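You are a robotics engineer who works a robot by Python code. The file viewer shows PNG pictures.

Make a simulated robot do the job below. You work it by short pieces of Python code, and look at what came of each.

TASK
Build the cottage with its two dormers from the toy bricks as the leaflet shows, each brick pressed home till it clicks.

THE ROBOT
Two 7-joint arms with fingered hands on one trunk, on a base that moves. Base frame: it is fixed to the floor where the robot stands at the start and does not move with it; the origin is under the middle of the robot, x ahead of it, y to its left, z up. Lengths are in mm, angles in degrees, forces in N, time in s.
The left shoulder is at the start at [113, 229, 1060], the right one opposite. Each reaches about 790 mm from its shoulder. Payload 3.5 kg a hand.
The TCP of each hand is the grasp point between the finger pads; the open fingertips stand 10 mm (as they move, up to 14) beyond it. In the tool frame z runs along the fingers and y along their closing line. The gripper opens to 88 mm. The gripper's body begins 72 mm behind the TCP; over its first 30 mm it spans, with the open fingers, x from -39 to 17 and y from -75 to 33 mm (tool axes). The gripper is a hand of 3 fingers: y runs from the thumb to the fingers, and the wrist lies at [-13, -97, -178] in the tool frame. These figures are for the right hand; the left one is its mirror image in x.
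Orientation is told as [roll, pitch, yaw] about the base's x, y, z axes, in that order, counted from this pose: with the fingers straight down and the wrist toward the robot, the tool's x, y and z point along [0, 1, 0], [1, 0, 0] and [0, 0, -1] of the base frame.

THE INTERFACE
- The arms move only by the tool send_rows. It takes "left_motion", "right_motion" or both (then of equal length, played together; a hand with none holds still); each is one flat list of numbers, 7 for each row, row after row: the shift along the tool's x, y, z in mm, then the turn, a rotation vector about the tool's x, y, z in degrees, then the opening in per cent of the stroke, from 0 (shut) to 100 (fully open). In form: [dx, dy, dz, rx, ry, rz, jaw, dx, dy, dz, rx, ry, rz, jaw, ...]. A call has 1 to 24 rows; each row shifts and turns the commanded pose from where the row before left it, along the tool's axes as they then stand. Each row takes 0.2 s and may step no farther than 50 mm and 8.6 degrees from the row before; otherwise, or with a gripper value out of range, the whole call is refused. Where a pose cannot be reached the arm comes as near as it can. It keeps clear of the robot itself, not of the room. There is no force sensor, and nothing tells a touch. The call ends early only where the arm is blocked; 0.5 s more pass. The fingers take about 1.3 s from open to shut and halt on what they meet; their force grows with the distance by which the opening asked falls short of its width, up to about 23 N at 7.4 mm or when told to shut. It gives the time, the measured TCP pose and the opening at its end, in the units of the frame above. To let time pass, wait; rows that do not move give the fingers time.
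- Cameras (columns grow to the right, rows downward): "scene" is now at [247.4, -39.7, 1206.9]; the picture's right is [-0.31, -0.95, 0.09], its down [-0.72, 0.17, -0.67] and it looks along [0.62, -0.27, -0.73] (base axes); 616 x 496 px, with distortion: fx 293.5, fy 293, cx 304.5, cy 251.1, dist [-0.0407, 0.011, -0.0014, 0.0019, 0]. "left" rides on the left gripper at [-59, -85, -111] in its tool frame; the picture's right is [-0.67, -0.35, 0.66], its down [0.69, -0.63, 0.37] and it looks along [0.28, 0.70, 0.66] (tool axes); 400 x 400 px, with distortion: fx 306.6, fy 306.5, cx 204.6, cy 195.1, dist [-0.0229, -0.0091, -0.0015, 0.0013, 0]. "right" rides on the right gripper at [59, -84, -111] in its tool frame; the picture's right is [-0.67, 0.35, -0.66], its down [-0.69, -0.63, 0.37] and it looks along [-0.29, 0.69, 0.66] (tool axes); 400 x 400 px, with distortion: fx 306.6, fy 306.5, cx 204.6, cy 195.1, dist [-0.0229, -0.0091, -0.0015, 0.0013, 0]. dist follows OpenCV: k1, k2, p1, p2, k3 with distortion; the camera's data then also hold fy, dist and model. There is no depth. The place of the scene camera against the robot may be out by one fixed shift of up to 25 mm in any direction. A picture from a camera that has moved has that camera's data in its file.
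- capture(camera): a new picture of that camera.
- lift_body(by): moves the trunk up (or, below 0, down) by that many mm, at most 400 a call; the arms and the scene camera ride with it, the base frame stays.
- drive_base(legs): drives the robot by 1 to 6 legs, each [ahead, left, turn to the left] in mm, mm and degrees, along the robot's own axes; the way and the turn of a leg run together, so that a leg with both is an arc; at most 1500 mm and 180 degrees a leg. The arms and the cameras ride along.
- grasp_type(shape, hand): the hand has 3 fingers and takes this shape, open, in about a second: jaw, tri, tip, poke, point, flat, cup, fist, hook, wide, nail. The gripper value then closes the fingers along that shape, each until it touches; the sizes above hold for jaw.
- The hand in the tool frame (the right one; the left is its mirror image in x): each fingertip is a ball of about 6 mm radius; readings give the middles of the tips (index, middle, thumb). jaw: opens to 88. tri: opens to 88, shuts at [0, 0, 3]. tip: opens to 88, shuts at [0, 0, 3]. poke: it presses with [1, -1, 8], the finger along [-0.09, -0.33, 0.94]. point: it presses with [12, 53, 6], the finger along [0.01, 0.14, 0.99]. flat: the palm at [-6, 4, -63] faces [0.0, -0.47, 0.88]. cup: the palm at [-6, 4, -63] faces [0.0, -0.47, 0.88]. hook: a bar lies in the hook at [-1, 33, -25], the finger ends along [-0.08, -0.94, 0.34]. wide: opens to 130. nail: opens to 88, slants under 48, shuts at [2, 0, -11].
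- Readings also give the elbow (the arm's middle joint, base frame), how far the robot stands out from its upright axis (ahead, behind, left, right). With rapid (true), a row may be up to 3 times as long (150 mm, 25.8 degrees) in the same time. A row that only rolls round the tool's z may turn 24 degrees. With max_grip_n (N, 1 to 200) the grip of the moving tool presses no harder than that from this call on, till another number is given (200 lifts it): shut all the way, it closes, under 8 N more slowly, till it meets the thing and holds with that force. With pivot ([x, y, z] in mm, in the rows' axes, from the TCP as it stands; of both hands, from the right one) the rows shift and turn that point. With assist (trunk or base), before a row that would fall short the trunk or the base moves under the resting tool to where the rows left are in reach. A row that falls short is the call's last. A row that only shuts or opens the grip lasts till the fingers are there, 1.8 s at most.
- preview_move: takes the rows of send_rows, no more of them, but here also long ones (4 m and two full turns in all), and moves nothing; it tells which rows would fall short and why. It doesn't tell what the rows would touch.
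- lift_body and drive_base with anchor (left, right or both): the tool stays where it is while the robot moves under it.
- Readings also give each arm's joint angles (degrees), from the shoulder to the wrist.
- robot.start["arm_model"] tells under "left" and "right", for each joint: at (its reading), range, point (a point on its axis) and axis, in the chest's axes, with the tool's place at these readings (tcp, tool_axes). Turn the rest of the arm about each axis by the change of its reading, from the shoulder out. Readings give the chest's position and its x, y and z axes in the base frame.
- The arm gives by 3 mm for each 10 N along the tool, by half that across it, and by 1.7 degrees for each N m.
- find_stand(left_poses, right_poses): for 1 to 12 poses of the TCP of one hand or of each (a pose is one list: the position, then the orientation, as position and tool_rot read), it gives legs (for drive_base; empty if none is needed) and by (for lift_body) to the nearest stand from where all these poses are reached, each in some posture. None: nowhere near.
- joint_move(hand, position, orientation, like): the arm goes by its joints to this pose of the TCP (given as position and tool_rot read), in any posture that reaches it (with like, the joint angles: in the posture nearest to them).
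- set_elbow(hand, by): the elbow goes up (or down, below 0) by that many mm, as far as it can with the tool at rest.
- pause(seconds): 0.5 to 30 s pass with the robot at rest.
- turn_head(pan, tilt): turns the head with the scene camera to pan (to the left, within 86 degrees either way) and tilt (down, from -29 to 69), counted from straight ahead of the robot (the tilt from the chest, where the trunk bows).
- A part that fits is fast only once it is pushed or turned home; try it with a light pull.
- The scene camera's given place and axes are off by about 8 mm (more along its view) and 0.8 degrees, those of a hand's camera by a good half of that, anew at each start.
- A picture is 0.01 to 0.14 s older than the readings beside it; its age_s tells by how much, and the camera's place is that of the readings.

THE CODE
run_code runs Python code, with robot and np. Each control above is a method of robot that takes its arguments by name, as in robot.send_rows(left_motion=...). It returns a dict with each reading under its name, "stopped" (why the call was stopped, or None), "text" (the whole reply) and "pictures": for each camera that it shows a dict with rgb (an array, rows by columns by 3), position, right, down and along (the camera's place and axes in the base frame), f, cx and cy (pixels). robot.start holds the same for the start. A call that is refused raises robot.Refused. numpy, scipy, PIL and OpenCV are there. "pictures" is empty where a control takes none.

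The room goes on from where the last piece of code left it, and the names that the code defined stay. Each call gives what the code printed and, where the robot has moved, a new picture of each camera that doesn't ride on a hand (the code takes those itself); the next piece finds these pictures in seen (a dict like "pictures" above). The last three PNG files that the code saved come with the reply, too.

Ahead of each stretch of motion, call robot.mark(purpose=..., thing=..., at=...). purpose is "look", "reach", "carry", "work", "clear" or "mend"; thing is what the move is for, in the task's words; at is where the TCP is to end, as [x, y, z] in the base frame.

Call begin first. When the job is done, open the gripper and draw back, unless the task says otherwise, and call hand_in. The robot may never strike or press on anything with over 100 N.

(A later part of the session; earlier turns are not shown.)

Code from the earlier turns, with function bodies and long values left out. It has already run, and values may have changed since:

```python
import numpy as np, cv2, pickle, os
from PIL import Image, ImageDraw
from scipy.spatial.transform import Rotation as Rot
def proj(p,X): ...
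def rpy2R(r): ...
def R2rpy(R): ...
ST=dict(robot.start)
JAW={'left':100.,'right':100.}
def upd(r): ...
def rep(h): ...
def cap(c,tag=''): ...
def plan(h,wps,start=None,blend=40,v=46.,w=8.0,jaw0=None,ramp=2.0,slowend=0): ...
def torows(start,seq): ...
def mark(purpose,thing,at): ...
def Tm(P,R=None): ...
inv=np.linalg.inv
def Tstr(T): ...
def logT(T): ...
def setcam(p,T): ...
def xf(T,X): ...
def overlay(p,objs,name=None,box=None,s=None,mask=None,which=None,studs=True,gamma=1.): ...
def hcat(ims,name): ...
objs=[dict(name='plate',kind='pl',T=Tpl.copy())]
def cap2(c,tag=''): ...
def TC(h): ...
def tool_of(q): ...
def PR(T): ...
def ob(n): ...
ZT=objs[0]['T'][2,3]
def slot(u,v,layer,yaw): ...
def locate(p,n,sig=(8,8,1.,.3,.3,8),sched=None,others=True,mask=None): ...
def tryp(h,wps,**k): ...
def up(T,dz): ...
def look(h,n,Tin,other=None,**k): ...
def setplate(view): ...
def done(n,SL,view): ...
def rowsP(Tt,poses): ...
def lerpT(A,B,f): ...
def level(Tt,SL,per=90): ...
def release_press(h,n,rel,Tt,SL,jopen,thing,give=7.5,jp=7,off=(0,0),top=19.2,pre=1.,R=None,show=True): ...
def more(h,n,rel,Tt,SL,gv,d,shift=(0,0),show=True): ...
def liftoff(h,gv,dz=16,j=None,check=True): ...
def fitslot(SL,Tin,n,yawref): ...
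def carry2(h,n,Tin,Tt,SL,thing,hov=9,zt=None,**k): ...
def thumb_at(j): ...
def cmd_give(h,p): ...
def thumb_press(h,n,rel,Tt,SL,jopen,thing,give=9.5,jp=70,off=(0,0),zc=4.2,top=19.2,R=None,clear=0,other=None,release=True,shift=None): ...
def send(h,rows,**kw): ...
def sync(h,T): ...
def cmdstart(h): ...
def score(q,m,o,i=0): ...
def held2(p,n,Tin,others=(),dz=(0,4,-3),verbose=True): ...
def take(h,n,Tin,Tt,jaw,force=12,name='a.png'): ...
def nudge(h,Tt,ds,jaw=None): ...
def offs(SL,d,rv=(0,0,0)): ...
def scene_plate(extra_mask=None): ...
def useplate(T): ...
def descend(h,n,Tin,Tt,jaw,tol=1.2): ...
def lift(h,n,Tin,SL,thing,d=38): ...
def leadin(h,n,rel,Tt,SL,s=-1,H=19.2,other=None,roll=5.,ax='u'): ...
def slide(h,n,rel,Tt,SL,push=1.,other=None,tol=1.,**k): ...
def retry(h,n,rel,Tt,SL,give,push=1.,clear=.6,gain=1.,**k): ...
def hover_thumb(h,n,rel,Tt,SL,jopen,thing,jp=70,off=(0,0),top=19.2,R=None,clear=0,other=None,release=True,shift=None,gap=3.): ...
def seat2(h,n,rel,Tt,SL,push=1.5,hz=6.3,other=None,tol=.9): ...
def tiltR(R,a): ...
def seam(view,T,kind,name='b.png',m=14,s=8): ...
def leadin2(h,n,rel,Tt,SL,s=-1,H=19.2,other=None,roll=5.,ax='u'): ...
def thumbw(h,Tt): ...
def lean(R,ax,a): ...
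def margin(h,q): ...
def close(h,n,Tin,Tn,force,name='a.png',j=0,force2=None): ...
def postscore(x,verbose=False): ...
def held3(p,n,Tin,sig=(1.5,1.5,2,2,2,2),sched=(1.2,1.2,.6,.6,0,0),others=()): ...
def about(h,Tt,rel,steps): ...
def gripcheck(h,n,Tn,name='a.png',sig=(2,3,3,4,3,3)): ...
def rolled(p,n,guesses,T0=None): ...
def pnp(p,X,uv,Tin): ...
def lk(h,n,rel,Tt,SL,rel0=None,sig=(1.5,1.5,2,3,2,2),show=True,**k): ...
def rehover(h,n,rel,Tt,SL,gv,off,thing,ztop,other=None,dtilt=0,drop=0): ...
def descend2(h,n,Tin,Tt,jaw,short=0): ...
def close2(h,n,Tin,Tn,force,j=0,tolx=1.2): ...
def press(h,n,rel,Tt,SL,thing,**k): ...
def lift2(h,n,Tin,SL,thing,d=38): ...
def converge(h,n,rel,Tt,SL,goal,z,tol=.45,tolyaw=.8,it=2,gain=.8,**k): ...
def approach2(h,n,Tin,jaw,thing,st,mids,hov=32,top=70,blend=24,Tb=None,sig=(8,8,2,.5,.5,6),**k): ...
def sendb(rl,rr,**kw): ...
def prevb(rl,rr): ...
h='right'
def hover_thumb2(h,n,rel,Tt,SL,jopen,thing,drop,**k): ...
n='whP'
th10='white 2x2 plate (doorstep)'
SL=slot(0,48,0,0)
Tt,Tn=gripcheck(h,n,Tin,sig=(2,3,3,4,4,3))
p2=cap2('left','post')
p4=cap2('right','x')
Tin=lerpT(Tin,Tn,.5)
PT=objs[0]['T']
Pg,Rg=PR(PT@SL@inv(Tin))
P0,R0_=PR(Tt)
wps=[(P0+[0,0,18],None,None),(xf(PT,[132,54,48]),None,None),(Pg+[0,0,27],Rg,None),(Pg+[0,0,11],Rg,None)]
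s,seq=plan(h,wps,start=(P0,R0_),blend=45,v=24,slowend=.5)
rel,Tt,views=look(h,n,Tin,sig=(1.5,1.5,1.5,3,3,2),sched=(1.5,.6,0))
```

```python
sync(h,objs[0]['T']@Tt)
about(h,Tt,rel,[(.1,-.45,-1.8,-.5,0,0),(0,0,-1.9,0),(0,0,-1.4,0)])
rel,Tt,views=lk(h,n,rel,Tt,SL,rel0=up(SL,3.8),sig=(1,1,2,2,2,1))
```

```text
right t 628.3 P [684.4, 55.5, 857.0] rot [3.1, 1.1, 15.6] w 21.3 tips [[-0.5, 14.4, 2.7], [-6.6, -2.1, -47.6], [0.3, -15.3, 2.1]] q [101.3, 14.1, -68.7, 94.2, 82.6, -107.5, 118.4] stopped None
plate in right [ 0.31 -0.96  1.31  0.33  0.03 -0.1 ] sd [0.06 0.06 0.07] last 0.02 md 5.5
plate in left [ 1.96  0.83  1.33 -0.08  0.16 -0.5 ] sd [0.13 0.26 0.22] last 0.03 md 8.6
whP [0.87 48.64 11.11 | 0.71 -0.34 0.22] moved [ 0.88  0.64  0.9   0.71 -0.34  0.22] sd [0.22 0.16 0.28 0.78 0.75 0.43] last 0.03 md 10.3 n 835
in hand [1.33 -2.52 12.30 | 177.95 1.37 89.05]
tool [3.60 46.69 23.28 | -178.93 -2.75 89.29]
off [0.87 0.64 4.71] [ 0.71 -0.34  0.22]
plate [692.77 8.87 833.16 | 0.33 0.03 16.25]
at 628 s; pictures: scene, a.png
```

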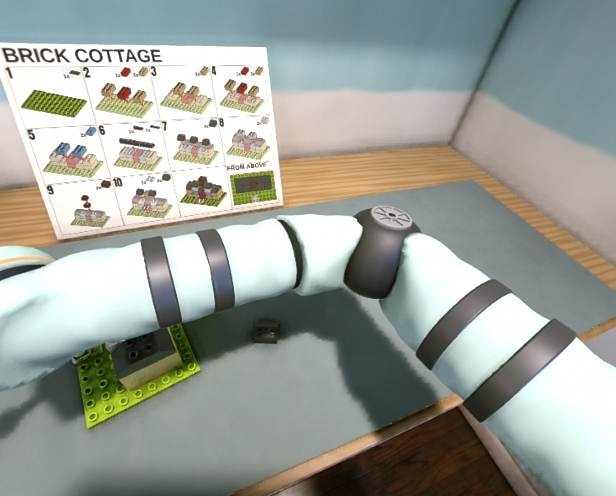

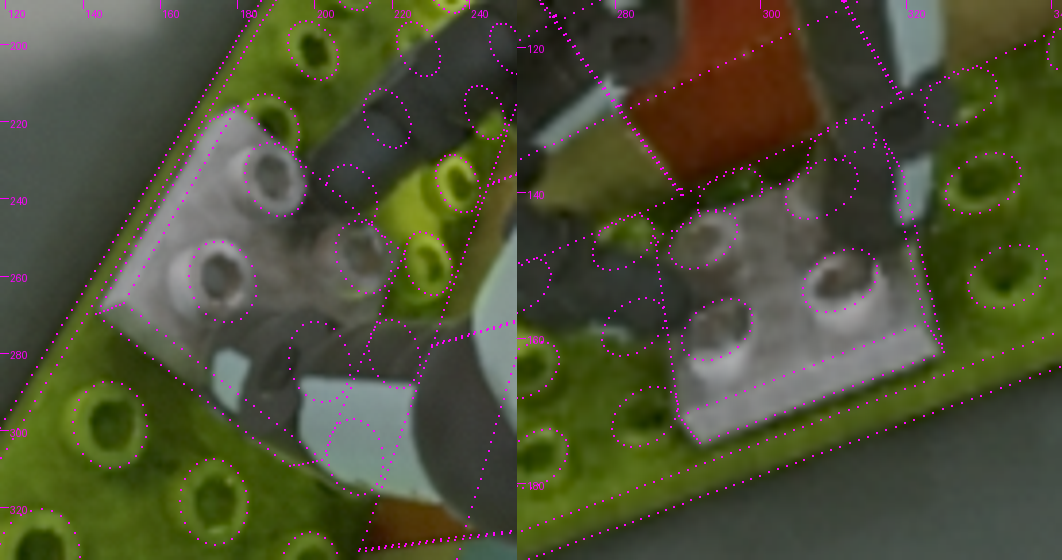

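```python
about(h,Tt,rel,[(-.9,-.15,.8,0),(-.9,-.15,0,0)])
rel,Tt,views=lk(h,n,rel,Tt,SL,rel0=up(SL,4.2),sig=(1,1,2,2,2,1))
```

```text
right t 628.9 P [682.8, 54.7, 855.6] rot [3.1, 1.1, 15.5] w 21.3 tips [[-0.5, 14.4, 2.7], [-6.6, -2.1, -47.6], [0.8, -14.8, 2.1]] q [101.2, 14.2, -68.8, 94.7, 82.6, -107.8, 119.0] stopped None
plate in right [-0.7   0.1   1.08  0.3   0.02 -0.03] sd [0.06 0.06 0.07] last 0.03 md 5.3
plate in left [ 1.81  1.94  1.41 -0.25  0.14 -0.48] sd [0.14 0.27 0.23] last 0.03 md 9.0
whP [-0.58 48.00 10.54 | 1.11 -0.30 0.26] moved [-0.58  0.   -0.06  1.12 -0.3   0.26] sd [0.24 0.17 0.31 0.87 0.81 0.46] last 0.02 md 11.1 n 801
in hand [1.21 -2.30 12.27 | 178.34 1.30 89.03]
tool [1.93 46.17 22.69 | -178.95 -2.75 89.30]
off [-0.58 -0.    4.14] [ 1.12 -0.29  0.26]
plate [692.08 8.76 832.93 | 0.30 0.03 16.22]
at 629 s; pictures: scene, a.png
```

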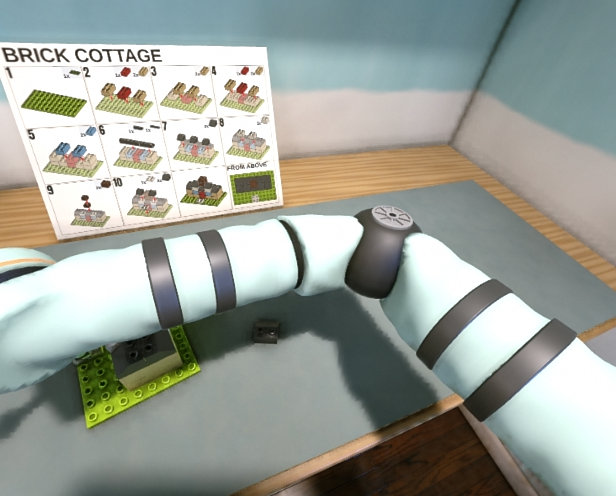

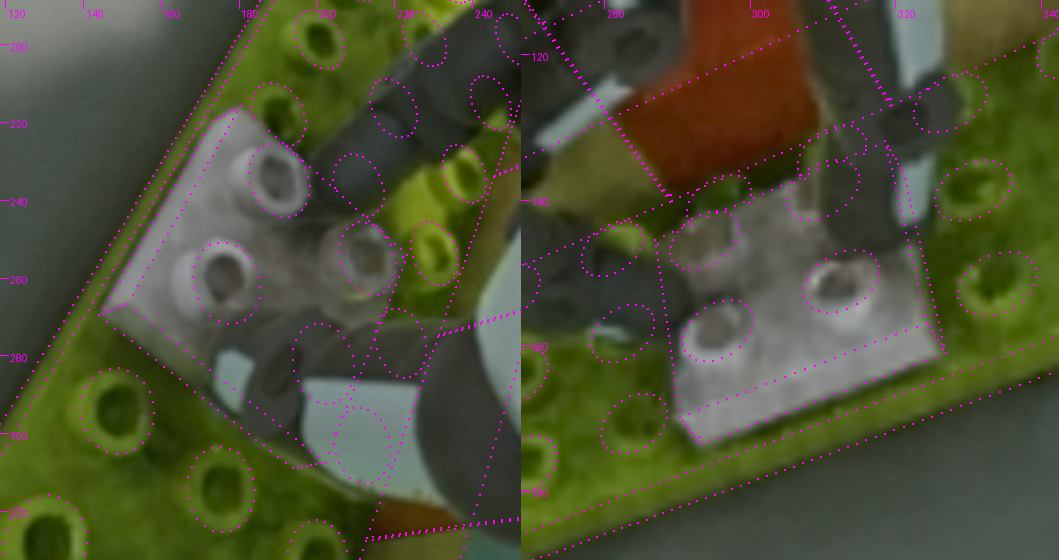

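```python
sync(h,objs[0]['T']@Tt)
send(h,[[0,0,-.6,0,0,0,36],[0,0,-.8,0,0,0,42],[0,0,-1.2,0,0,0,44]]); Tt2=Tt@Tm([0,0,-2.6])
rel,Tt,views=hover_thumb(h,n,rel,Tt2,SL,44,th10,R=tiltR(level(Tt,SL),7),off=(2,0),top=6.4,release=False)
print(thumbw(h,Tt)-SL[:3,3],xf(Tt,ST[h+'_fingertips'])-SL[:3,3])
```

```text
right t 631.6 P [719.5, 65.6, 870.0] rot [0.4, -6.7, 16.1] w 58.2 tips [[0.7, 35.7, 3.5], [-7.2, -2.7, -39.9], [0.0, -37.3, 1.8]] q [102.8, 12.6, -69.5, 89.7, 74.4, -105.0, 114.2] stopped None
plate in right [-0.37  0.39  1.54  0.28  0.38 -0.06] sd [0.1  0.08 0.18] last 0.03 md 4.7
plate in left [2.65 1.75 0.98 0.04 0.11 0.08] sd [0.17 0.35 0.3 ] last 0.01 md 9.8
whP [0.31 47.53 9.20 | 1.98 1.15 0.07] moved [ 0.91 -0.52 -1.31  0.86  1.44 -0.24] sd [0.14 0.16 0.25 0.52 0.56 0.31] last 0.03 md 12.7 n 1024
in hand [0.88 -43.38 22.05 | -178.17 -8.17 89.94]
tool [40.67 46.58 36.38 | 172.98 -0.16 90.01]
off [ 0.31 -0.47  2.8   1.97  1.15  0.05] thumb [ 3.87 -1.41 23.63]
[ 3.87 -1.41 23.63] [[76.53 -0.71 30.87]
 [33.12 -8.73 69.23]
 [ 3.87 -1.41 23.63]]
at 632 s; pictures: scene, a.png
```

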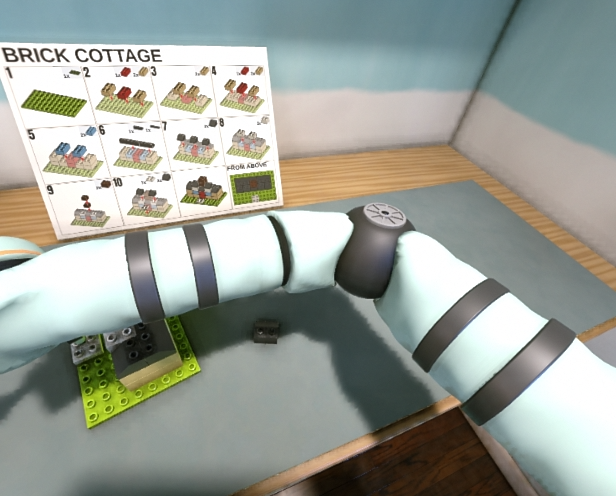

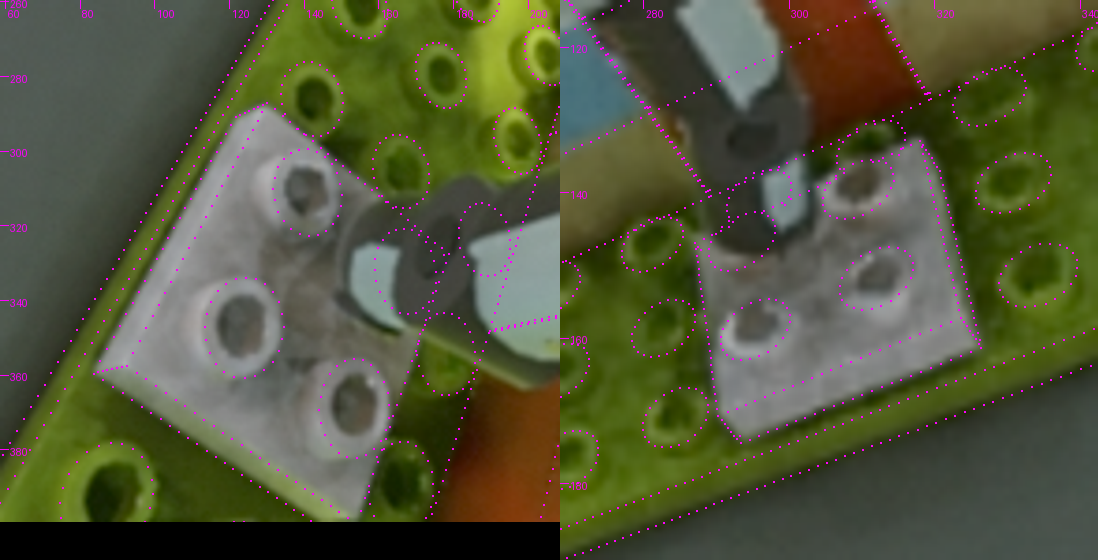

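```python
rel,Tt,views,gv=press(h,n,rel,Tt,SL,th10,off=(2,0),give=9.5,zc=4.8,top=6.4,ff=(2,0),sched=(1.5,.6,0))
```

```text
right t 632.9 P [716.7, 67.5, 859.1] rot [0.7, -5.9, 16.1] w 61.8 tips [[0.7, 35.7, 3.5], [-7.2, -2.7, -39.9], [-0.9, -36.8, 3.0]] q [101.5, 11.7, -70.1, 88.5, 73.2, -103.5, 113.5] stopped None
plate in right [ 0.07  1.53  1.72  0.44  0.51 -0.05] sd [0.11 0.09 0.17] last 0.01 md 4.9
plate in left [ 4.01  1.32  2.27 -0.34  0.3  -0.01] sd [0.4  0.62 0.68] last 0.03 md 11.0
whP [-0.05 47.59 6.24 | 1.66 1.07 0.03] moved [-0.05 -0.42 -0.95  1.66  1.07  0.02] sd [0.12 0.14 0.21 0.44 0.41 0.21] last 0.02 md 9.8 n 723
in hand [-1.18 -40.83 12.96 | -178.69 -7.44 90.11]
tool [39.08 48.75 23.65 | 173.63 -0.34 90.13]
off [-0.05 -0.41 -0.16  1.66  1.07  0.02] give 9.2 thumb [ 2.84 -0.19 10.19]
plate [691.72 10.23 833.58 | 0.43 0.52 16.17]
at 633 s; pictures: scene, a.png, b.png
```

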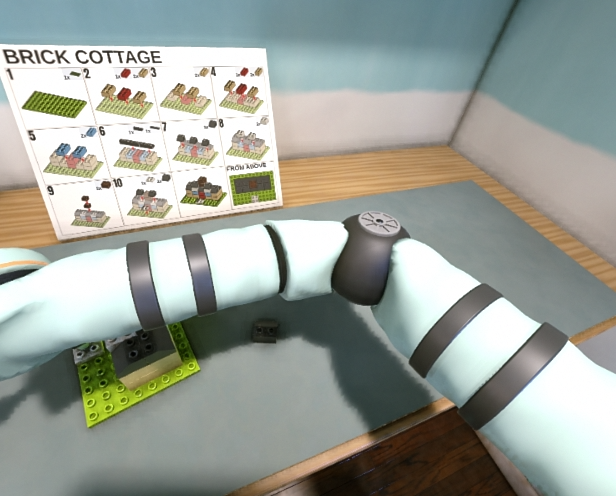

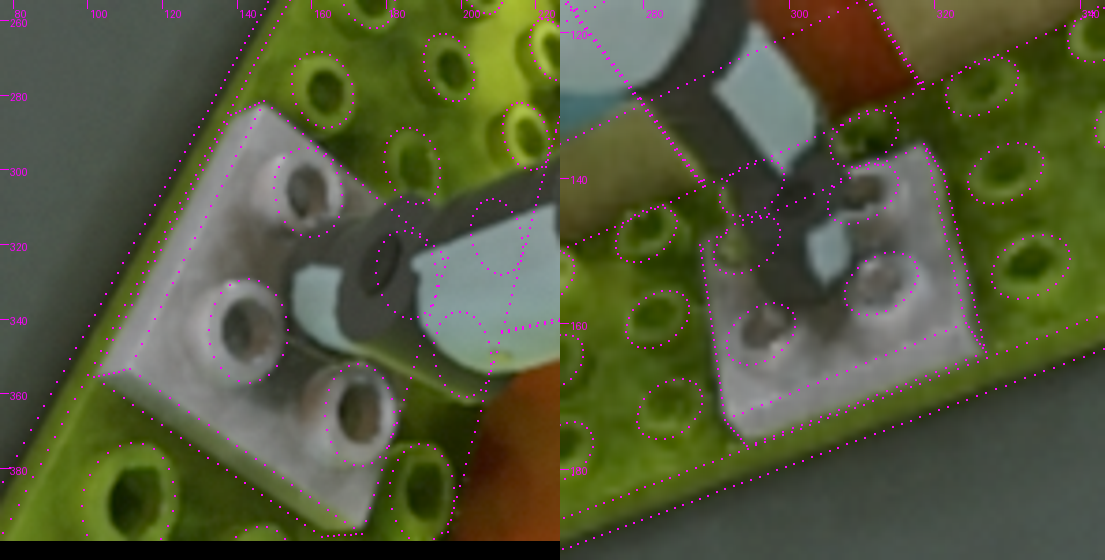

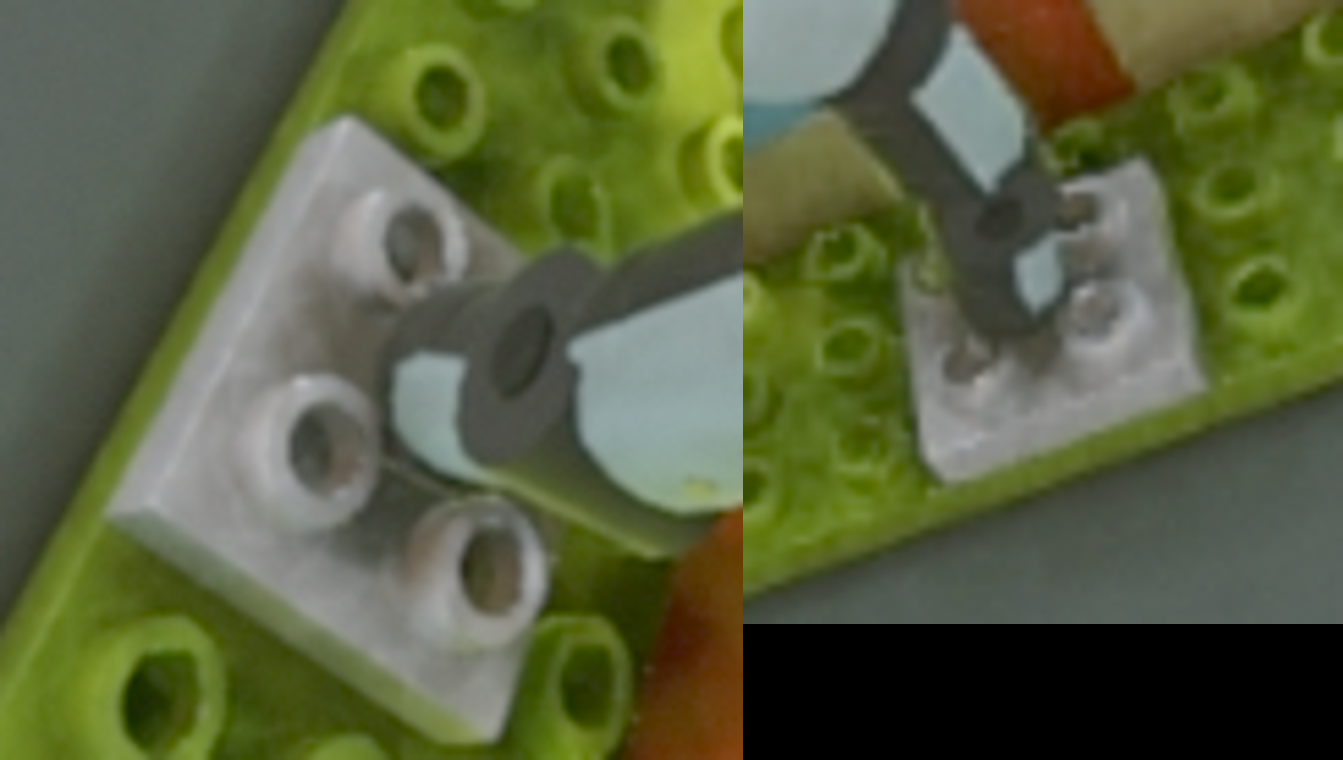

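```python
done(n,SL,views[0])
def leanT(v=8.,z=7.,a=22.):
    R0=np.array([[0,1.,0],[1,0,0],[0,0,-1]]); Rt=Rot.from_euler('x',-a,degrees=True).as_matrix()@R0
    return inv(Tm(np.array([0,v,z])-Rt@np.array([0,-1,2.7]),Rt))
DL=leanT(8,7.3,22); print(Tstr(DL),xf(inv(DL),[(0,19,2.7),(0,-21,2.7),(-59,-85,-111),(13,-97,-178)]).round(1))
PT=objs[0]['T']; sL=cmdstart('left')
def chain(n,u,start):
    P,R=PR(ob(n)['T']@inv(DL)); S=slot(u,0,3,0); Pg,Rg=PR(PT@S@inv(DL)); Pp=xf(PT,[u+39,-3,64+30]); Rp=rpy2R([0,-10,16.2])
    w=[(P+[0,0,130],R,52),(P,R,52),(P+[0,0,130],R,52),(Pg+[0,0,55],Rg,52),(Pg,Rg,52),(Pg+[0,0,45],Rg,52),(Pp+[0,0,25],Rp,70),(Pp-[0,0,12],Rp,70)]
    print(n,u,P,R2rpy(R),Pg,R2rpy(Rg)); return w
w1=chain('s2B',32,sL); print(tryp('left',w1,start=sL))
w2=chain('s2A',-32,sL); print(tryp('left',[(np.array([700,50,1000.]),(0,0,-20),52)]+w2,start=sL))
```

```text
plate [691.72 10.23 833.58 | 0.43 0.52 16.17]
[-4.68 -1.00 12.47 | -158.00 0.00 90.00] [[ 20.    8.    7.3]
 [-20.    8.    7.3]
 [-84.   -4.1 134.8]
 [-96.   87.7 170. ]]
aim minus tracked [-0.01  0.38 -0.5 ]
s2B 32 [750.33 173.08 841.65] [-22.    -0.    42.25] [720.91  28.08 905.65] [-22.     0.    16.17]
(False, 27, 'left hand would fall short: row 19, 20, 21, 22, 23, 24 (row 19: the arm would meet the other arm; short by 4.0 mm and 1.0 degrees; the last pose is in reach with the trunk moved by -50.0 mm; with assist the robot looks for a place')
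s2A -32 [ 661.62 -174.13  841.65] [ -22.      0.   -107.74] [659.44  10.25 905.65] [-22.     0.    16.17]
(False, 43, 'left hand would fall short: row 4, 5, 6, 7, 8, 9, 10, 11, 12, 13, 14, 15, 16, 17, 18, 19, 20, 21, 22, 23, 24 (row 4: the arm would meet the other arm; short by 15.0 mm and 6.0 degrees; the last pose is in reach with the trunk move')
at 633 s; pictures: scene
```

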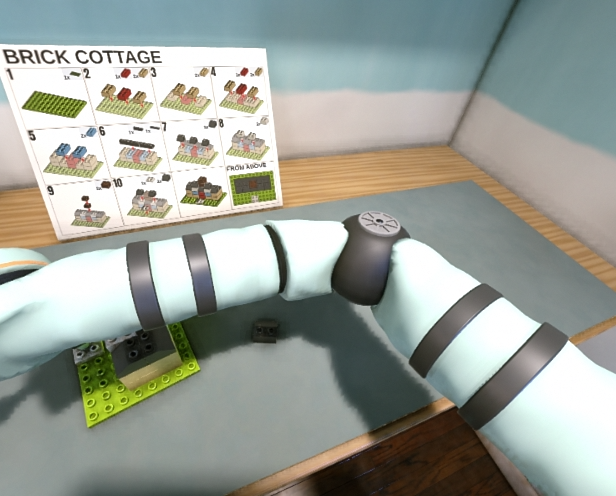

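```python
pR=cap2('right','x'); pts=xf(PT,[(u,v,z) for u in (16,48) for v in (-16,16) for z in (64,87)]+[(-96,-64,0),(96,-64,0),(0,-16,106)])
for x in [(756,-151,940,60),(750,-150,945,70),(740,-150,950,75),(735,-160,950,80),(760,-140,950,75)]:
    q=setcam(pR,Tm(x[:3],rpy2R([0,0,x[3]]))@TC('right')); print(x,np.round(proj(q,pts)).astype(int).tolist(),xf(inv(PT),q['position']).round())
```

```text
(756, -151, 940, 60) [[108, 52], [124, 29], [101, 18], [116, -7], [146, 66], [162, 46], [138, 34], [154, 13], [-110, 132], [161, 162], [115, -5]] [ -85. -186.  215.]
(750, -150, 945, 70) [[144, 76], [160, 57], [143, 47], [158, 27], [176, 92], [194, 75], [174, 64], [190, 47], [-56, 122], [180, 183], [157, 27]] [ -87. -201.  220.]
(740, -150, 950, 75) [[164, 95], [181, 79], [165, 68], [181, 51], [194, 111], [211, 97], [193, 85], [209, 70], [-21, 128], [192, 198], [180, 52]] [ -94. -206.  225.]
(735, -160, 950, 80) [[184, 101], [201, 86], [186, 77], [202, 61], [211, 119], [228, 105], [211, 95], [227, 81], [12, 121], [204, 203], [202, 60]] [ -97. -223.  225.]
(760, -140, 950, 75) [[141, 87], [158, 68], [143, 59], [158, 40], [174, 104], [191, 88], [174, 77], [190, 61], [-62, 120], [175, 196], [153, 38]] [ -72. -202.  225.]
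at 633 s; pictures: none, as the robot has not moved
```

```python
h='left'; n='s2B'; thD='dormer roof (2x2 slope)'; SL=slot(32,0,3,0); Tin=DL
P,R=PR(ob(n)['T']@inv(Tin)); mark('reach',thD,P)
RPOST=(np.array([752.,-146,947]),rpy2R([0,0,69]))
sR=cmdstart('right'); sL=cmdstart('left')
s,seqR=plan('right',[(sR[0]+[0,6,135],None,None),(np.array([742.,-75,985]),None,None),(RPOST[0],RPOST[1],60)],start=sR,blend=30,v=36); rr=torows(s,seqR)
s,seqL=plan('left',[(P+[0,0,95],R,52),(P+[0,0,36],R,52)],start=sL,blend=40,slowend=.5,jaw0=100); rl=torows(s,seqL)
d=5; rl2=[[0,0,0,0,0,0,100]]*d+rl; print(len(rr),len(rl))
KP={'left':[(-59,-85,-111),(13,-97,-178),(0,45,0),(0,-50,0),(0,20,-70)],'right':[(59,-84,-111),(-13,-97,-178),(0,45,0),(0,-50,0),(0,20,-70)]}
for i in range(len(rl2)):
    a=seqR[min(i,len(seqR)-1)]; b=seqL[i-d] if i>=d else sL
    A=xf(Tm(a[0],a[1]),KP['right']); B=xf(Tm(b[0],b[1]),KP['left']); print(i,int(np.linalg.norm(A[:,None]-B[None],axis=2).min()),xf(inv(PT),a[0]).round(),end=' | ')
t=prevb(rl2,rr); print(t[:300])
```

```text
aim minus tracked [0.3  1.56 3.48]
aim minus tracked [ 0.  0. -0.]
17 15
0 106 [42. 48. 26.] | 1 100 [42. 49. 52.] | 2 102 [42. 51. 86.] | 3 105 [ 43.  52. 120.] | 4 119 [ 41.  40. 150.] | 5 149 [ 37.   6. 153.] | 6 179 [ 33. -28. 153.] | 7 211 [ 29. -61. 153.] | 8 244 [ 25. -95. 150.] | 9 250 [  23. -106.  146.] | 10 257 [  22. -116.  142.] | 11 264 [  20. -126.  137.] | 12 273 [  19. -136.  131.] | 13 277 [  17. -147.  126.] | 14 271 [  16. -157.  121.] | 15 264 [  15. -164.  117.] | 16 255 [  14. -167.  115.] | 17 240 [  14. -167.  115.] | 18 231 [  14. -167.  115.] | 19 229 [  14. -167.  115.] | every row is in reach
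left fingertips at the last pose, as now bent (base frame): [[781.0, 193.0, 877.0], [773.0, 203.0, 872.0], [724.0, 147.0, 875.0]]
right fingertips at the last pose, as now bent (base frame): [[765.0, -112.0, 943.0], [758.0, -151.0, 986.0], [740.0, -181.0, 942.0]]
at 633 s; pictures: scene
```

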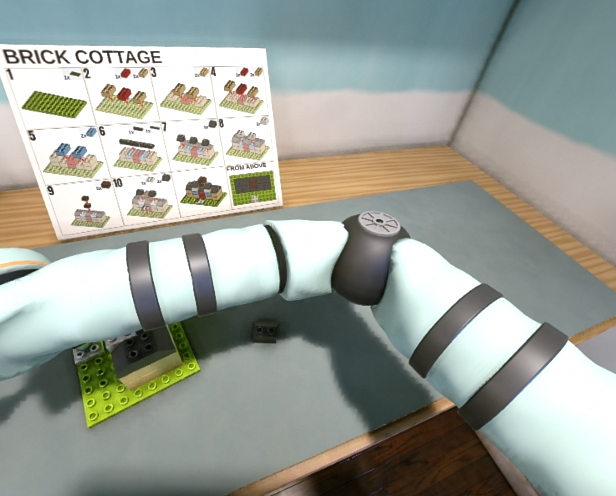

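```python
s,seqR=plan('right',[(sR[0]+[0,6,130],None,None),(np.array([742.,-75,978]),(0,0,50),None),(RPOST[0],RPOST[1],60)],start=sR,blend=30,v=36); rr=torows(s,seqR)
t=prevb(rl2,rr); print(len(rr),t[:100]); assert t.startswith('every row')
r=upd(robot.grasp_type(shape='tip',hand='left')); JAW['left']=100.
sendb(rl2,rr)
p=cap2(h,'over '+n); q,o=locate(p,n,sig=(8,8,2,.5,.5,6)); ob(n)['T']=o[0]['T']; print(Tstr(o[0]['T'])); overlay(q,o,'a.png',which=[0],s=3.5,gamma=.6); Tt=tool_of(q)
p2=cap2('right','post'); Image.fromarray(p2['rgb']).resize((900,900)).save('b.png')
```

```text
13 every row is in reach
left fingertips at the last pose, as now bent (base frame): [[781.0, 193.0, 87
left t 639.0 P [752.7, 170.6, 877.0] rot [-22.1, 0.1, 42.4] w 45.4 tips [[-0.6, 29.7, 2.6], [7.5, -3.1, -39.7], [-0.2, -29.4, 2.5]] q [83.8, 89.1, -67.6, 129.0, 76.7, -87.7, 145.4] stopped None
right t 639.0 P [755.1, -147.9, 945.8] rot [0.1, -0.2, 69.0] w 53.5 tips [[0.6, 31.7, 3.6], [-7.1, -3.1, -38.8], [0.1, -33.2, 2.9]] q [84.2, 44.7, -36.5, 98.5, 113.9, -98.0, 26.3] stopped None
s2B [755.85 167.47 830.89 | 0.00 -0.17 41.86] moved [ 1.29  1.17 -0.96  0.   -0.17 -0.39] sd [0.26 0.1  0.41 0.29 0.29 0.21] last 0.01 md 3.3 n 2974
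[755.85 167.47 830.89 | 0.00 -0.17 41.86]
at 639 s; pictures: scene, a.png, b.png
```

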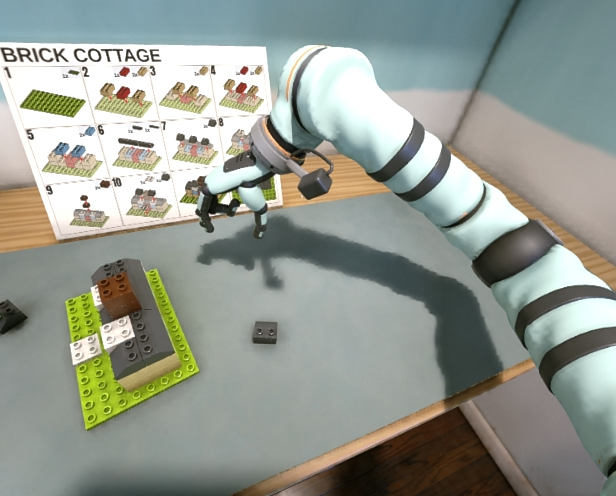

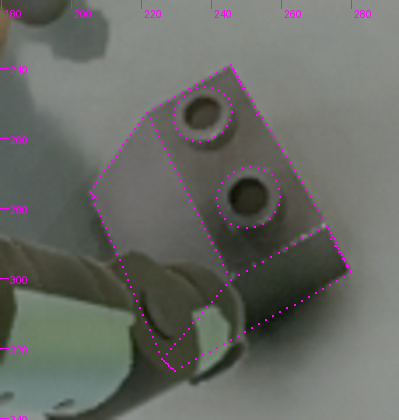

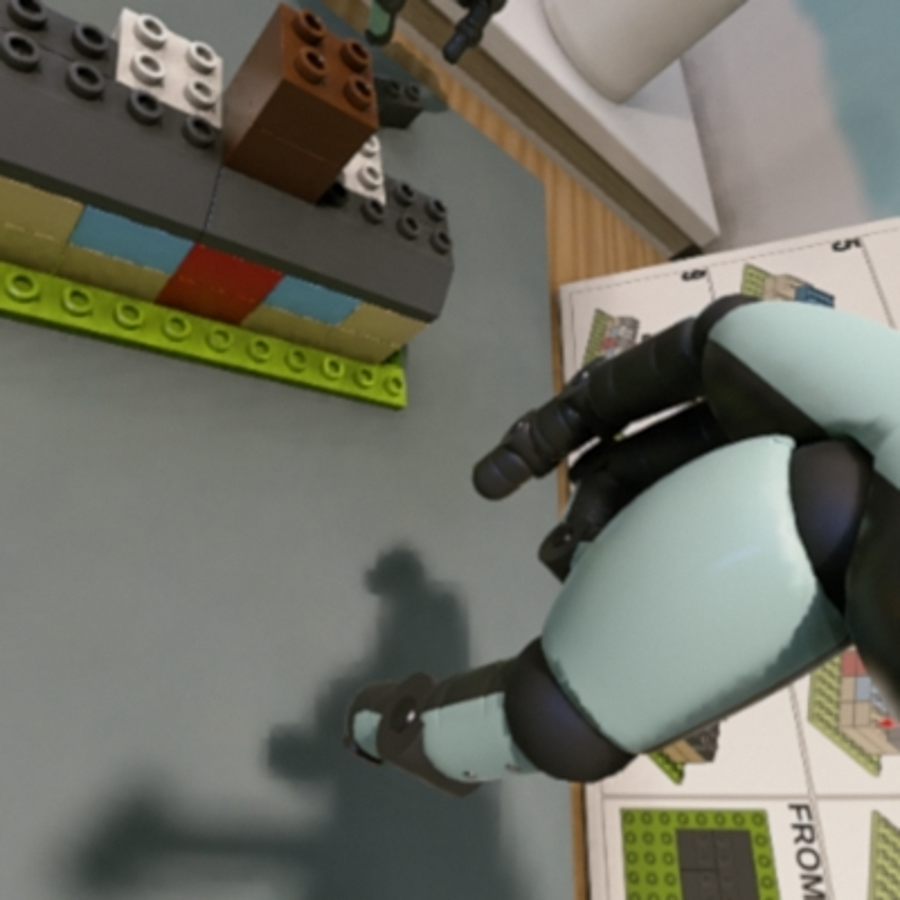

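```python
sync(h,Tt); w=chain('s2B',32,None)[1:]; ok=tryp('left',w,start=PR(Tt)); print(ok); assert ok[0]
Tin=leanT(8,7.8,22)
Tt,Tn=descend2(h,n,Tin,Tt,52)
print('tips above table',xf(Tt,ST[h+'_fingertips'])[:,2]-ZT)
```

```text
s2B 32 [750.56 174.83 840.7 ] [-22.    -0.17  41.86] [720.91  28.08 905.65] [-22.     0.    16.17]
(True, 14, 'every row is in reach')
left t 640.5 P [748.0, 175.2, 843.2] rot [-22.1, 0.1, 41.7] w 45.4 tips [[-0.6, 29.7, 2.6], [7.5, -3.1, -39.7], [-0.2, -29.4, 2.5]] q [78.9, 88.0, -69.0, 129.4, 69.5, -84.6, 146.9] stopped None
s2B [755.84 167.56 830.40 | 0.35 -0.37 42.14] moved [ 0.05  0.07 -0.49  0.35 -0.2   0.28] sd [0.16 0.07 0.2  0.2  0.18 0.15] last 0.02 md 2.5 n 5168
in tool [-4.83 0.61 14.61 | -157.51 0.57 89.98]
tips in brick [[29.2, 8.4, 9.2], [-3.2, 32.2, 45.5], [-29.9, 9.0, 9.7]]
tips above table [ 8.01 44.23  8.11]
at 640 s; pictures: scene, a.png
```

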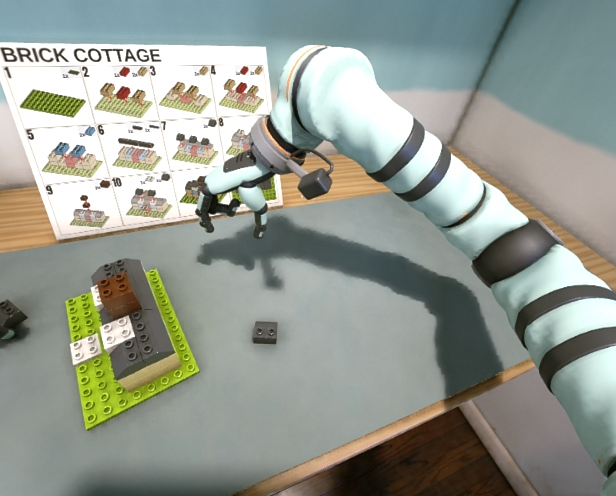

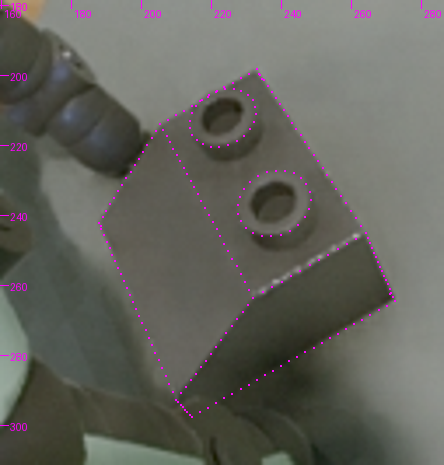

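```python
Tin=leanT(7.4,8.0,22); d=Tn[:3,3]-Tin[:3,3]; d[1]*=.6; print(d)
send(h,[[*d,0,0,0,50],[0,0,0,0,0,0,0]],max_grip_n=7); rep(h)
Tt,Tn=gripcheck(h,n,Tm(-d)@Tn,sig=(2,3,2,2,2,3))
```

```text
[-0.96  0.97  1.73]
left t 642.3 P [750.5, 172.5, 841.7] rot [-22.1, 0.2, 41.7] w 26.1 tips [[0.4, 16.6, 3.4], [7.8, -2.9, -43.2], [-1.5, -23.1, 3.6]] q [78.9, 87.7, -69.0, 128.9, 69.4, -84.5, 146.7] stopped None
in hand [-4.16 -1.90 13.49 | -157.28 0.64 88.27] md 3.2 sd [0.17 0.09 0.22 0.26 0.2  0.17]
tips apart 30.0 world [755.74 166.90 830.22 | 0.66 0.28 43.79]
tips in brick [[18.7, 7.5, 7.6], [-0.0, 33.0, 47.7], [-21.0, 7.0, 8.1]]
at 642 s; pictures: scene, a.png
```

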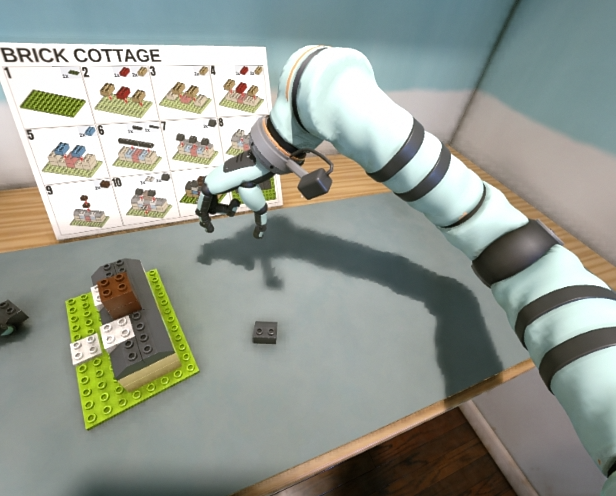

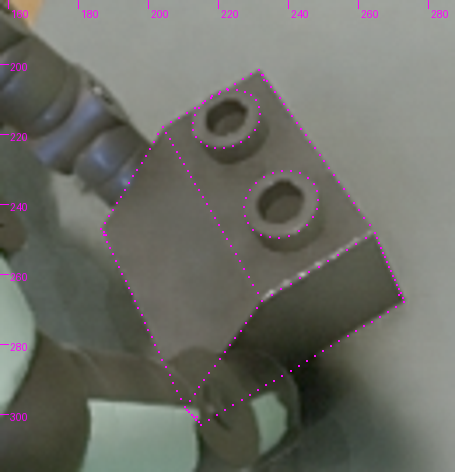

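```python
r_=scene_plate(); Tp=r_[2]; useplate(Tp)
Tt,Tin=lift2(h,n,Tn,SL,thD)
```

```text
plate in scene [ 2.16 -0.58  0.32 -0.05  0.06  0.05] sd [0.12 0.06 0.17] last 0.02 md 8.9
plate (scene) [693.96 10.28 832.17 | -0.05 0.06 16.23]
left t 643.7 P [749.3, 173.1, 879.4] rot [-22.1, 0.1, 41.7] w 26.1 tips [[-0.3, 16.6, 3.8], [7.8, -2.6, -45.1], [-0.4, -23.0, 3.4]] q [83.1, 90.1, -66.4, 129.7, 77.2, -87.3, 144.5] stopped None
in hand [-3.97 -1.79 13.80 | -156.80 -0.17 89.64] md 3.0 sd [0.17 0.1  0.23 0.29 0.2  0.17]
tips apart 30.0 world [754.33 165.68 867.94 | 1.13 0.24 42.12]
tips in brick [[18.4, 7.2, 7.8], [-0.9, 34.0, 49.5], [-21.2, 7.5, 8.0]]
moved in hand [ 0.11  0.05 -0.36  0.47  0.21 -1.58]
at 644 s; pictures: scene, b.png
```

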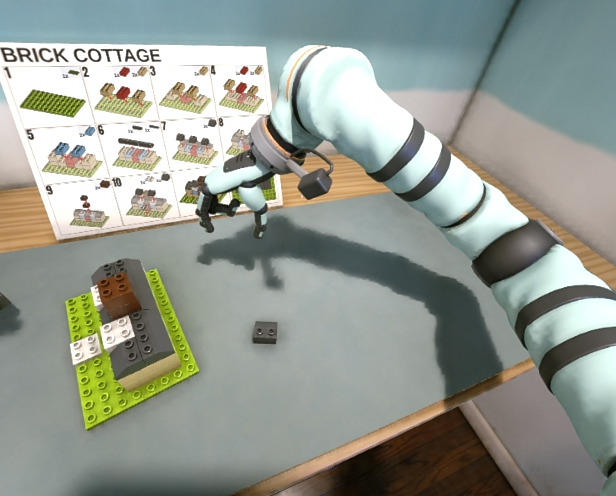

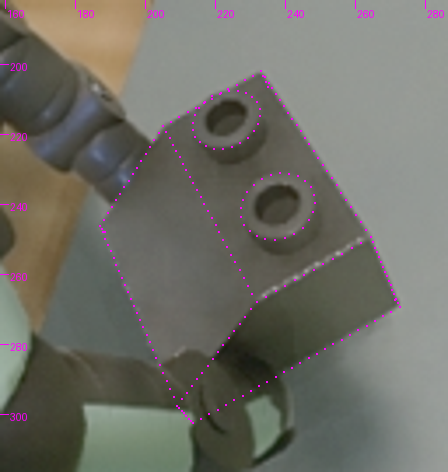

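```python
PT=objs[0]['T']; G=lambda d:PR(PT@offs(SL,d)@inv(Tin))
P0,R0_=PR(Tt); Pa,Ra=G((7,55,30)); Pb,Rb=G((5.5,6,11))
wps=[(P0+[0,0,25],None,None),(Pa,Ra,None),(Pb+[0,0,6],Rb,None),(Pb,Rb,None)]
ok=tryp(h,wps,start=(P0,R0_),blend=25,v=28); print(ok); assert ok[0]
s,seq=plan(h,wps,start=(P0,R0_),blend=25,v=28,slowend=.5); print(np.round([xf(inv(PT),(Tm(x[0],x[1])@Tin)[:3,3]) for x in seq]).tolist())
send(h,torows(s,seq)); rep(h)
rel,Tt,views=look(h,n,Tin,sig=(.3,.7,.7,.6,.6,.5),sched=(1.2,.6,0)); print('off',rel[:3,3]-SL[:3,3],logT(inv(SL)@rel)[3:]); setplate(views[0])
```

```text
(True, 9, 'every row is in reach')
[[101.0, 132.0, 43.0], [98.0, 127.0, 60.0], [84.0, 110.0, 70.0], [68.0, 90.0, 79.0], [52.0, 71.0, 87.0], [40.0, 47.0, 90.0], [38.0, 22.0, 85.0], [38.0, 7.0, 80.0], [38.0, 6.0, 75.0]]
left t 646.0 P [728.1, 34.8, 917.2] rot [-23.2, 0.0, 16.1] w 25.9 tips [[0.2, 18.5, 3.8], [7.4, -2.4, -46.0], [-0.8, -22.9, 2.5]] q [91.7, 76.9, -64.3, 132.2, 82.3, -86.0, 132.6] stopped None
plate in left [ 0.7   1.07 -0.31 -0.1  -0.08  0.08] sd [0.03 0.02 0.05] last 0.02 md 6.1
plate in right [-1.67 -1.75  0.8  -0.33  0.19  0.22] sd [0.11 0.09 0.12] last 0.01 md 3.9
s2B [37.69 5.48 74.80 | 0.29 0.92 0.74] moved [-0.27 -0.14  0.66  0.18  0.62  0.51] sd [0.12 0.09 0.13 0.25 0.19 0.18] last 0.03 md 5.0 n 825
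in hand [-4.36 -2.05 13.25 | -156.62 -0.54 88.92]
tool [39.76 14.69 85.28 | -179.99 23.09 89.96]
off [ 5.69  5.48 10.8 ] [0.29 0.92 0.74]
plate [694.33 11.50 831.54 | -0.10 -0.08 16.31]
at 646 s; pictures: scene, a.png
```

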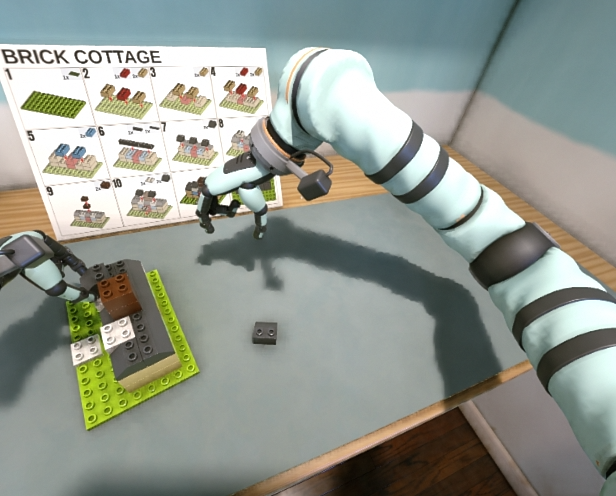

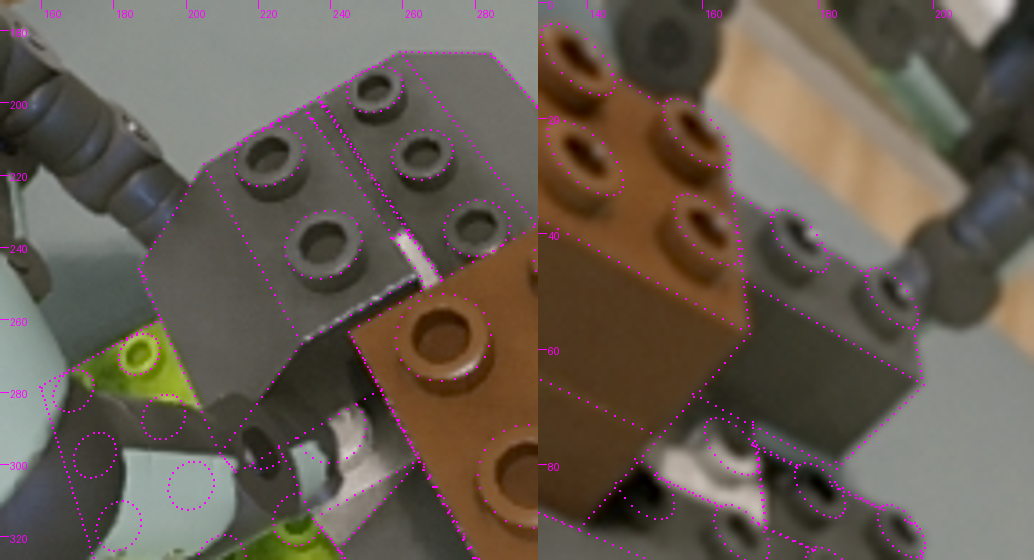

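```python
sync(h,objs[0]['T']@Tt)
about(h,Tt,rel,[(-2.6,-2.9,-1.6,-.1,-.3,-.3),(-2.0,-2.2,-2.0,-.1,-.3,-.3)])
rel,Tt,views=lk(h,n,rel,Tt,SL,sig=(.4,.6,.6,.6,.6,.5))
```

```text
left t 646.6 P [724.6, 30.6, 916.5] rot [-23.8, -0.9, 15.6] w 25.9 tips [[0.2, 18.5, 3.8], [7.1, -2.8, -44.6], [-0.8, -22.9, 2.5]] q [91.2, 76.3, -64.3, 133.2, 80.5, -86.1, 133.9] stopped None
plate in left [ 0.45 -0.31 -1.15 -0.11 -0.06 -0.07] sd [0.03 0.02 0.04] last 0.02 md 5.8
plate in right [-2.31 -2.64  0.86 -0.28  0.14  0.1 ] sd [0.1  0.09 0.12] last 0.01 md 4.0
s2B [33.47 0.86 72.84 | -0.29 0.26 0.60] moved [-0.08  0.01  0.08  0.    0.05  0.35] sd [0.14 0.09 0.14 0.25 0.23 0.17] last 0.04 md 3.3 n 684
in hand [-4.39 -2.13 13.17 | -156.61 -0.44 88.58]
tool [35.56 10.15 83.17 | 179.23 23.67 89.17]
off [1.47 0.86 8.84] [-0.29  0.26  0.6 ]
plate [694.85 11.33 830.70 | -0.12 -0.06 16.24]
at 647 s; pictures: scene, a.png
```

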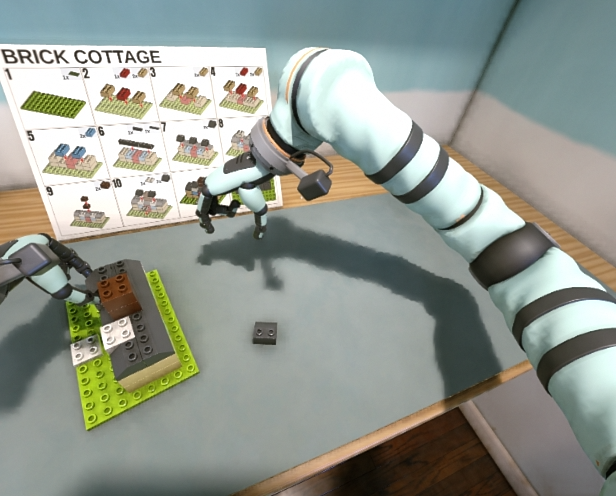

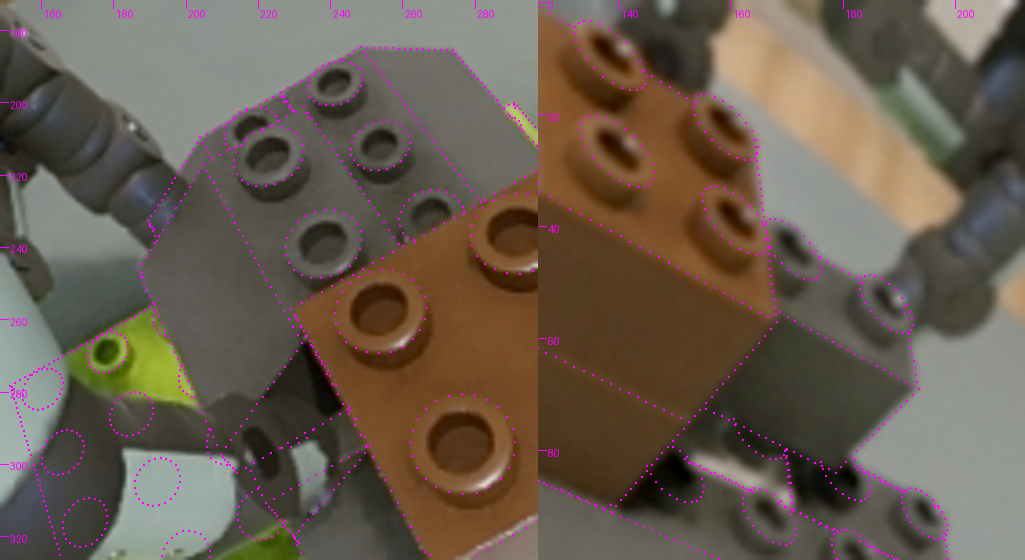

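```python
about(h,Tt,rel,[(-.8,-.5,-1.5,0,0,-.3),(-.5,-.3,-1.4,0,0,-.2)])
rel,Tt,views=lk(h,n,rel,Tt,SL,sig=(.4,.6,.6,.6,.6,.5))
```

```text
left t 647.2 P [724.4, 27.8, 913.3] rot [-23.8, -0.9, 15.2] w 25.9 tips [[0.2, 18.5, 3.8], [7.1, -2.8, -44.6], [-0.8, -22.9, 2.5]] q [90.9, 76.1, -64.3, 133.2, 80.1, -85.7, 133.5] stopped None
plate in left [-0.71 -0.35 -0.34  0.05 -0.18 -0.01] sd [0.03 0.02 0.04] last 0.00 md 6.2
plate in right [-2.74 -2.4   0.78 -0.28  0.16  0.18] sd [0.1  0.09 0.12] last 0.01 md 4.0
s2B [32.24 -0.50 70.94 | -0.54 0.14 0.39] moved [-0.12 -0.14  0.15 -0.22 -0.16  0.3 ] sd [0.15 0.08 0.15 0.25 0.27 0.18] last 0.03 md 2.7 n 624
in hand [-4.57 -2.25 13.09 | -156.82 -0.18 88.38]
tool [34.54 8.91 81.11 | 179.26 23.70 88.67]
off [ 0.24 -0.5   6.94] [-0.54  0.14  0.39]
plate [694.27 10.80 831.51 | 0.05 -0.18 16.23]
at 647 s; pictures: scene, a.png
```

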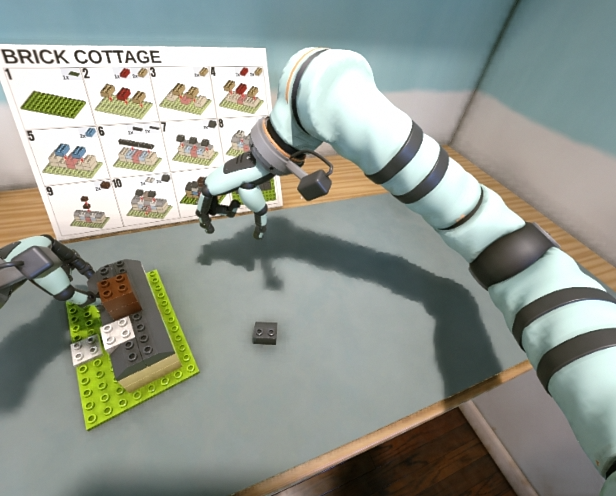

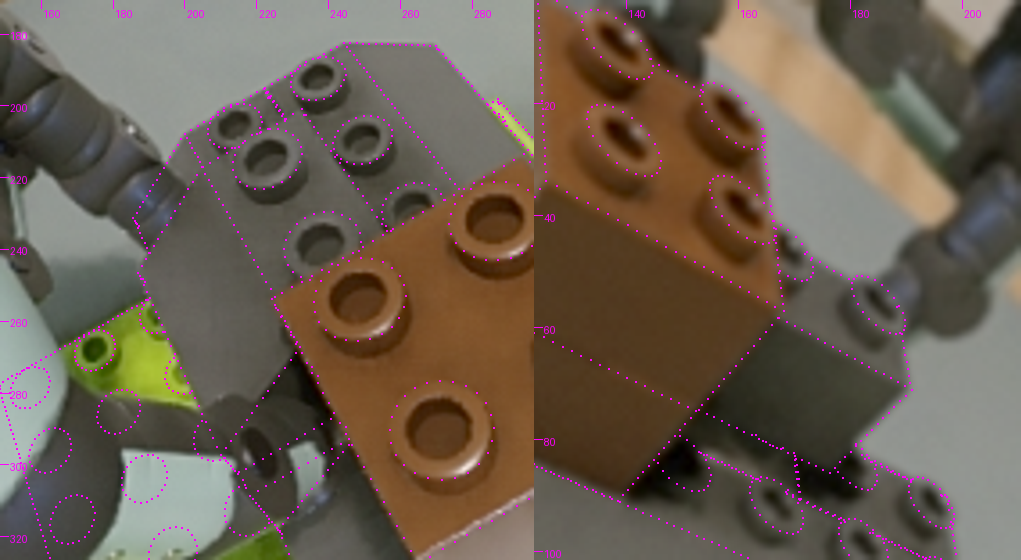

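```python
about(h,Tt,rel,[(-.15,.4,-1.5,.3,0,-.2),(0,0,-1.8,0),(0,0,-1.4,0)])
rel,Tt,views=lk(h,n,rel,Tt,SL,sig=(.5,.7,1,1.2,.8,.6))
```

```text
left t 647.9 P [724.2, 28.7, 909.7] rot [-23.4, -1.0, 14.6] w 25.9 tips [[0.5, 18.2, 2.9], [7.1, -2.8, -44.6], [-0.8, -22.9, 2.5]] q [90.3, 76.0, -64.5, 133.3, 79.2, -85.4, 132.9] stopped None
plate in left [ 0.12  0.   -0.39 -0.07 -0.06  0.06] sd [0.03 0.02 0.04] last 0.03 md 5.9
plate in right [-2.04 -1.87  0.77 -0.27  0.11  0.18] sd [0.1  0.09 0.12] last 0.03 md 3.7
s2B [32.20 0.02 67.43 | -1.62 -0.47 0.06] moved [ 0.25 -0.12  0.6  -1.51 -0.36  0.21] sd [0.18 0.09 0.19 0.28 0.29 0.21] last 0.01 md 2.3 n 528
in hand [-4.91 -1.99 12.58 | -158.33 0.24 88.32]
tool [34.30 9.44 77.08 | 179.01 23.27 88.03]
off [0.2  0.02 3.43] [-1.62 -0.47  0.05]
plate [694.39 10.84 831.46 | -0.07 -0.06 16.30]
at 648 s; pictures: scene, a.png
```

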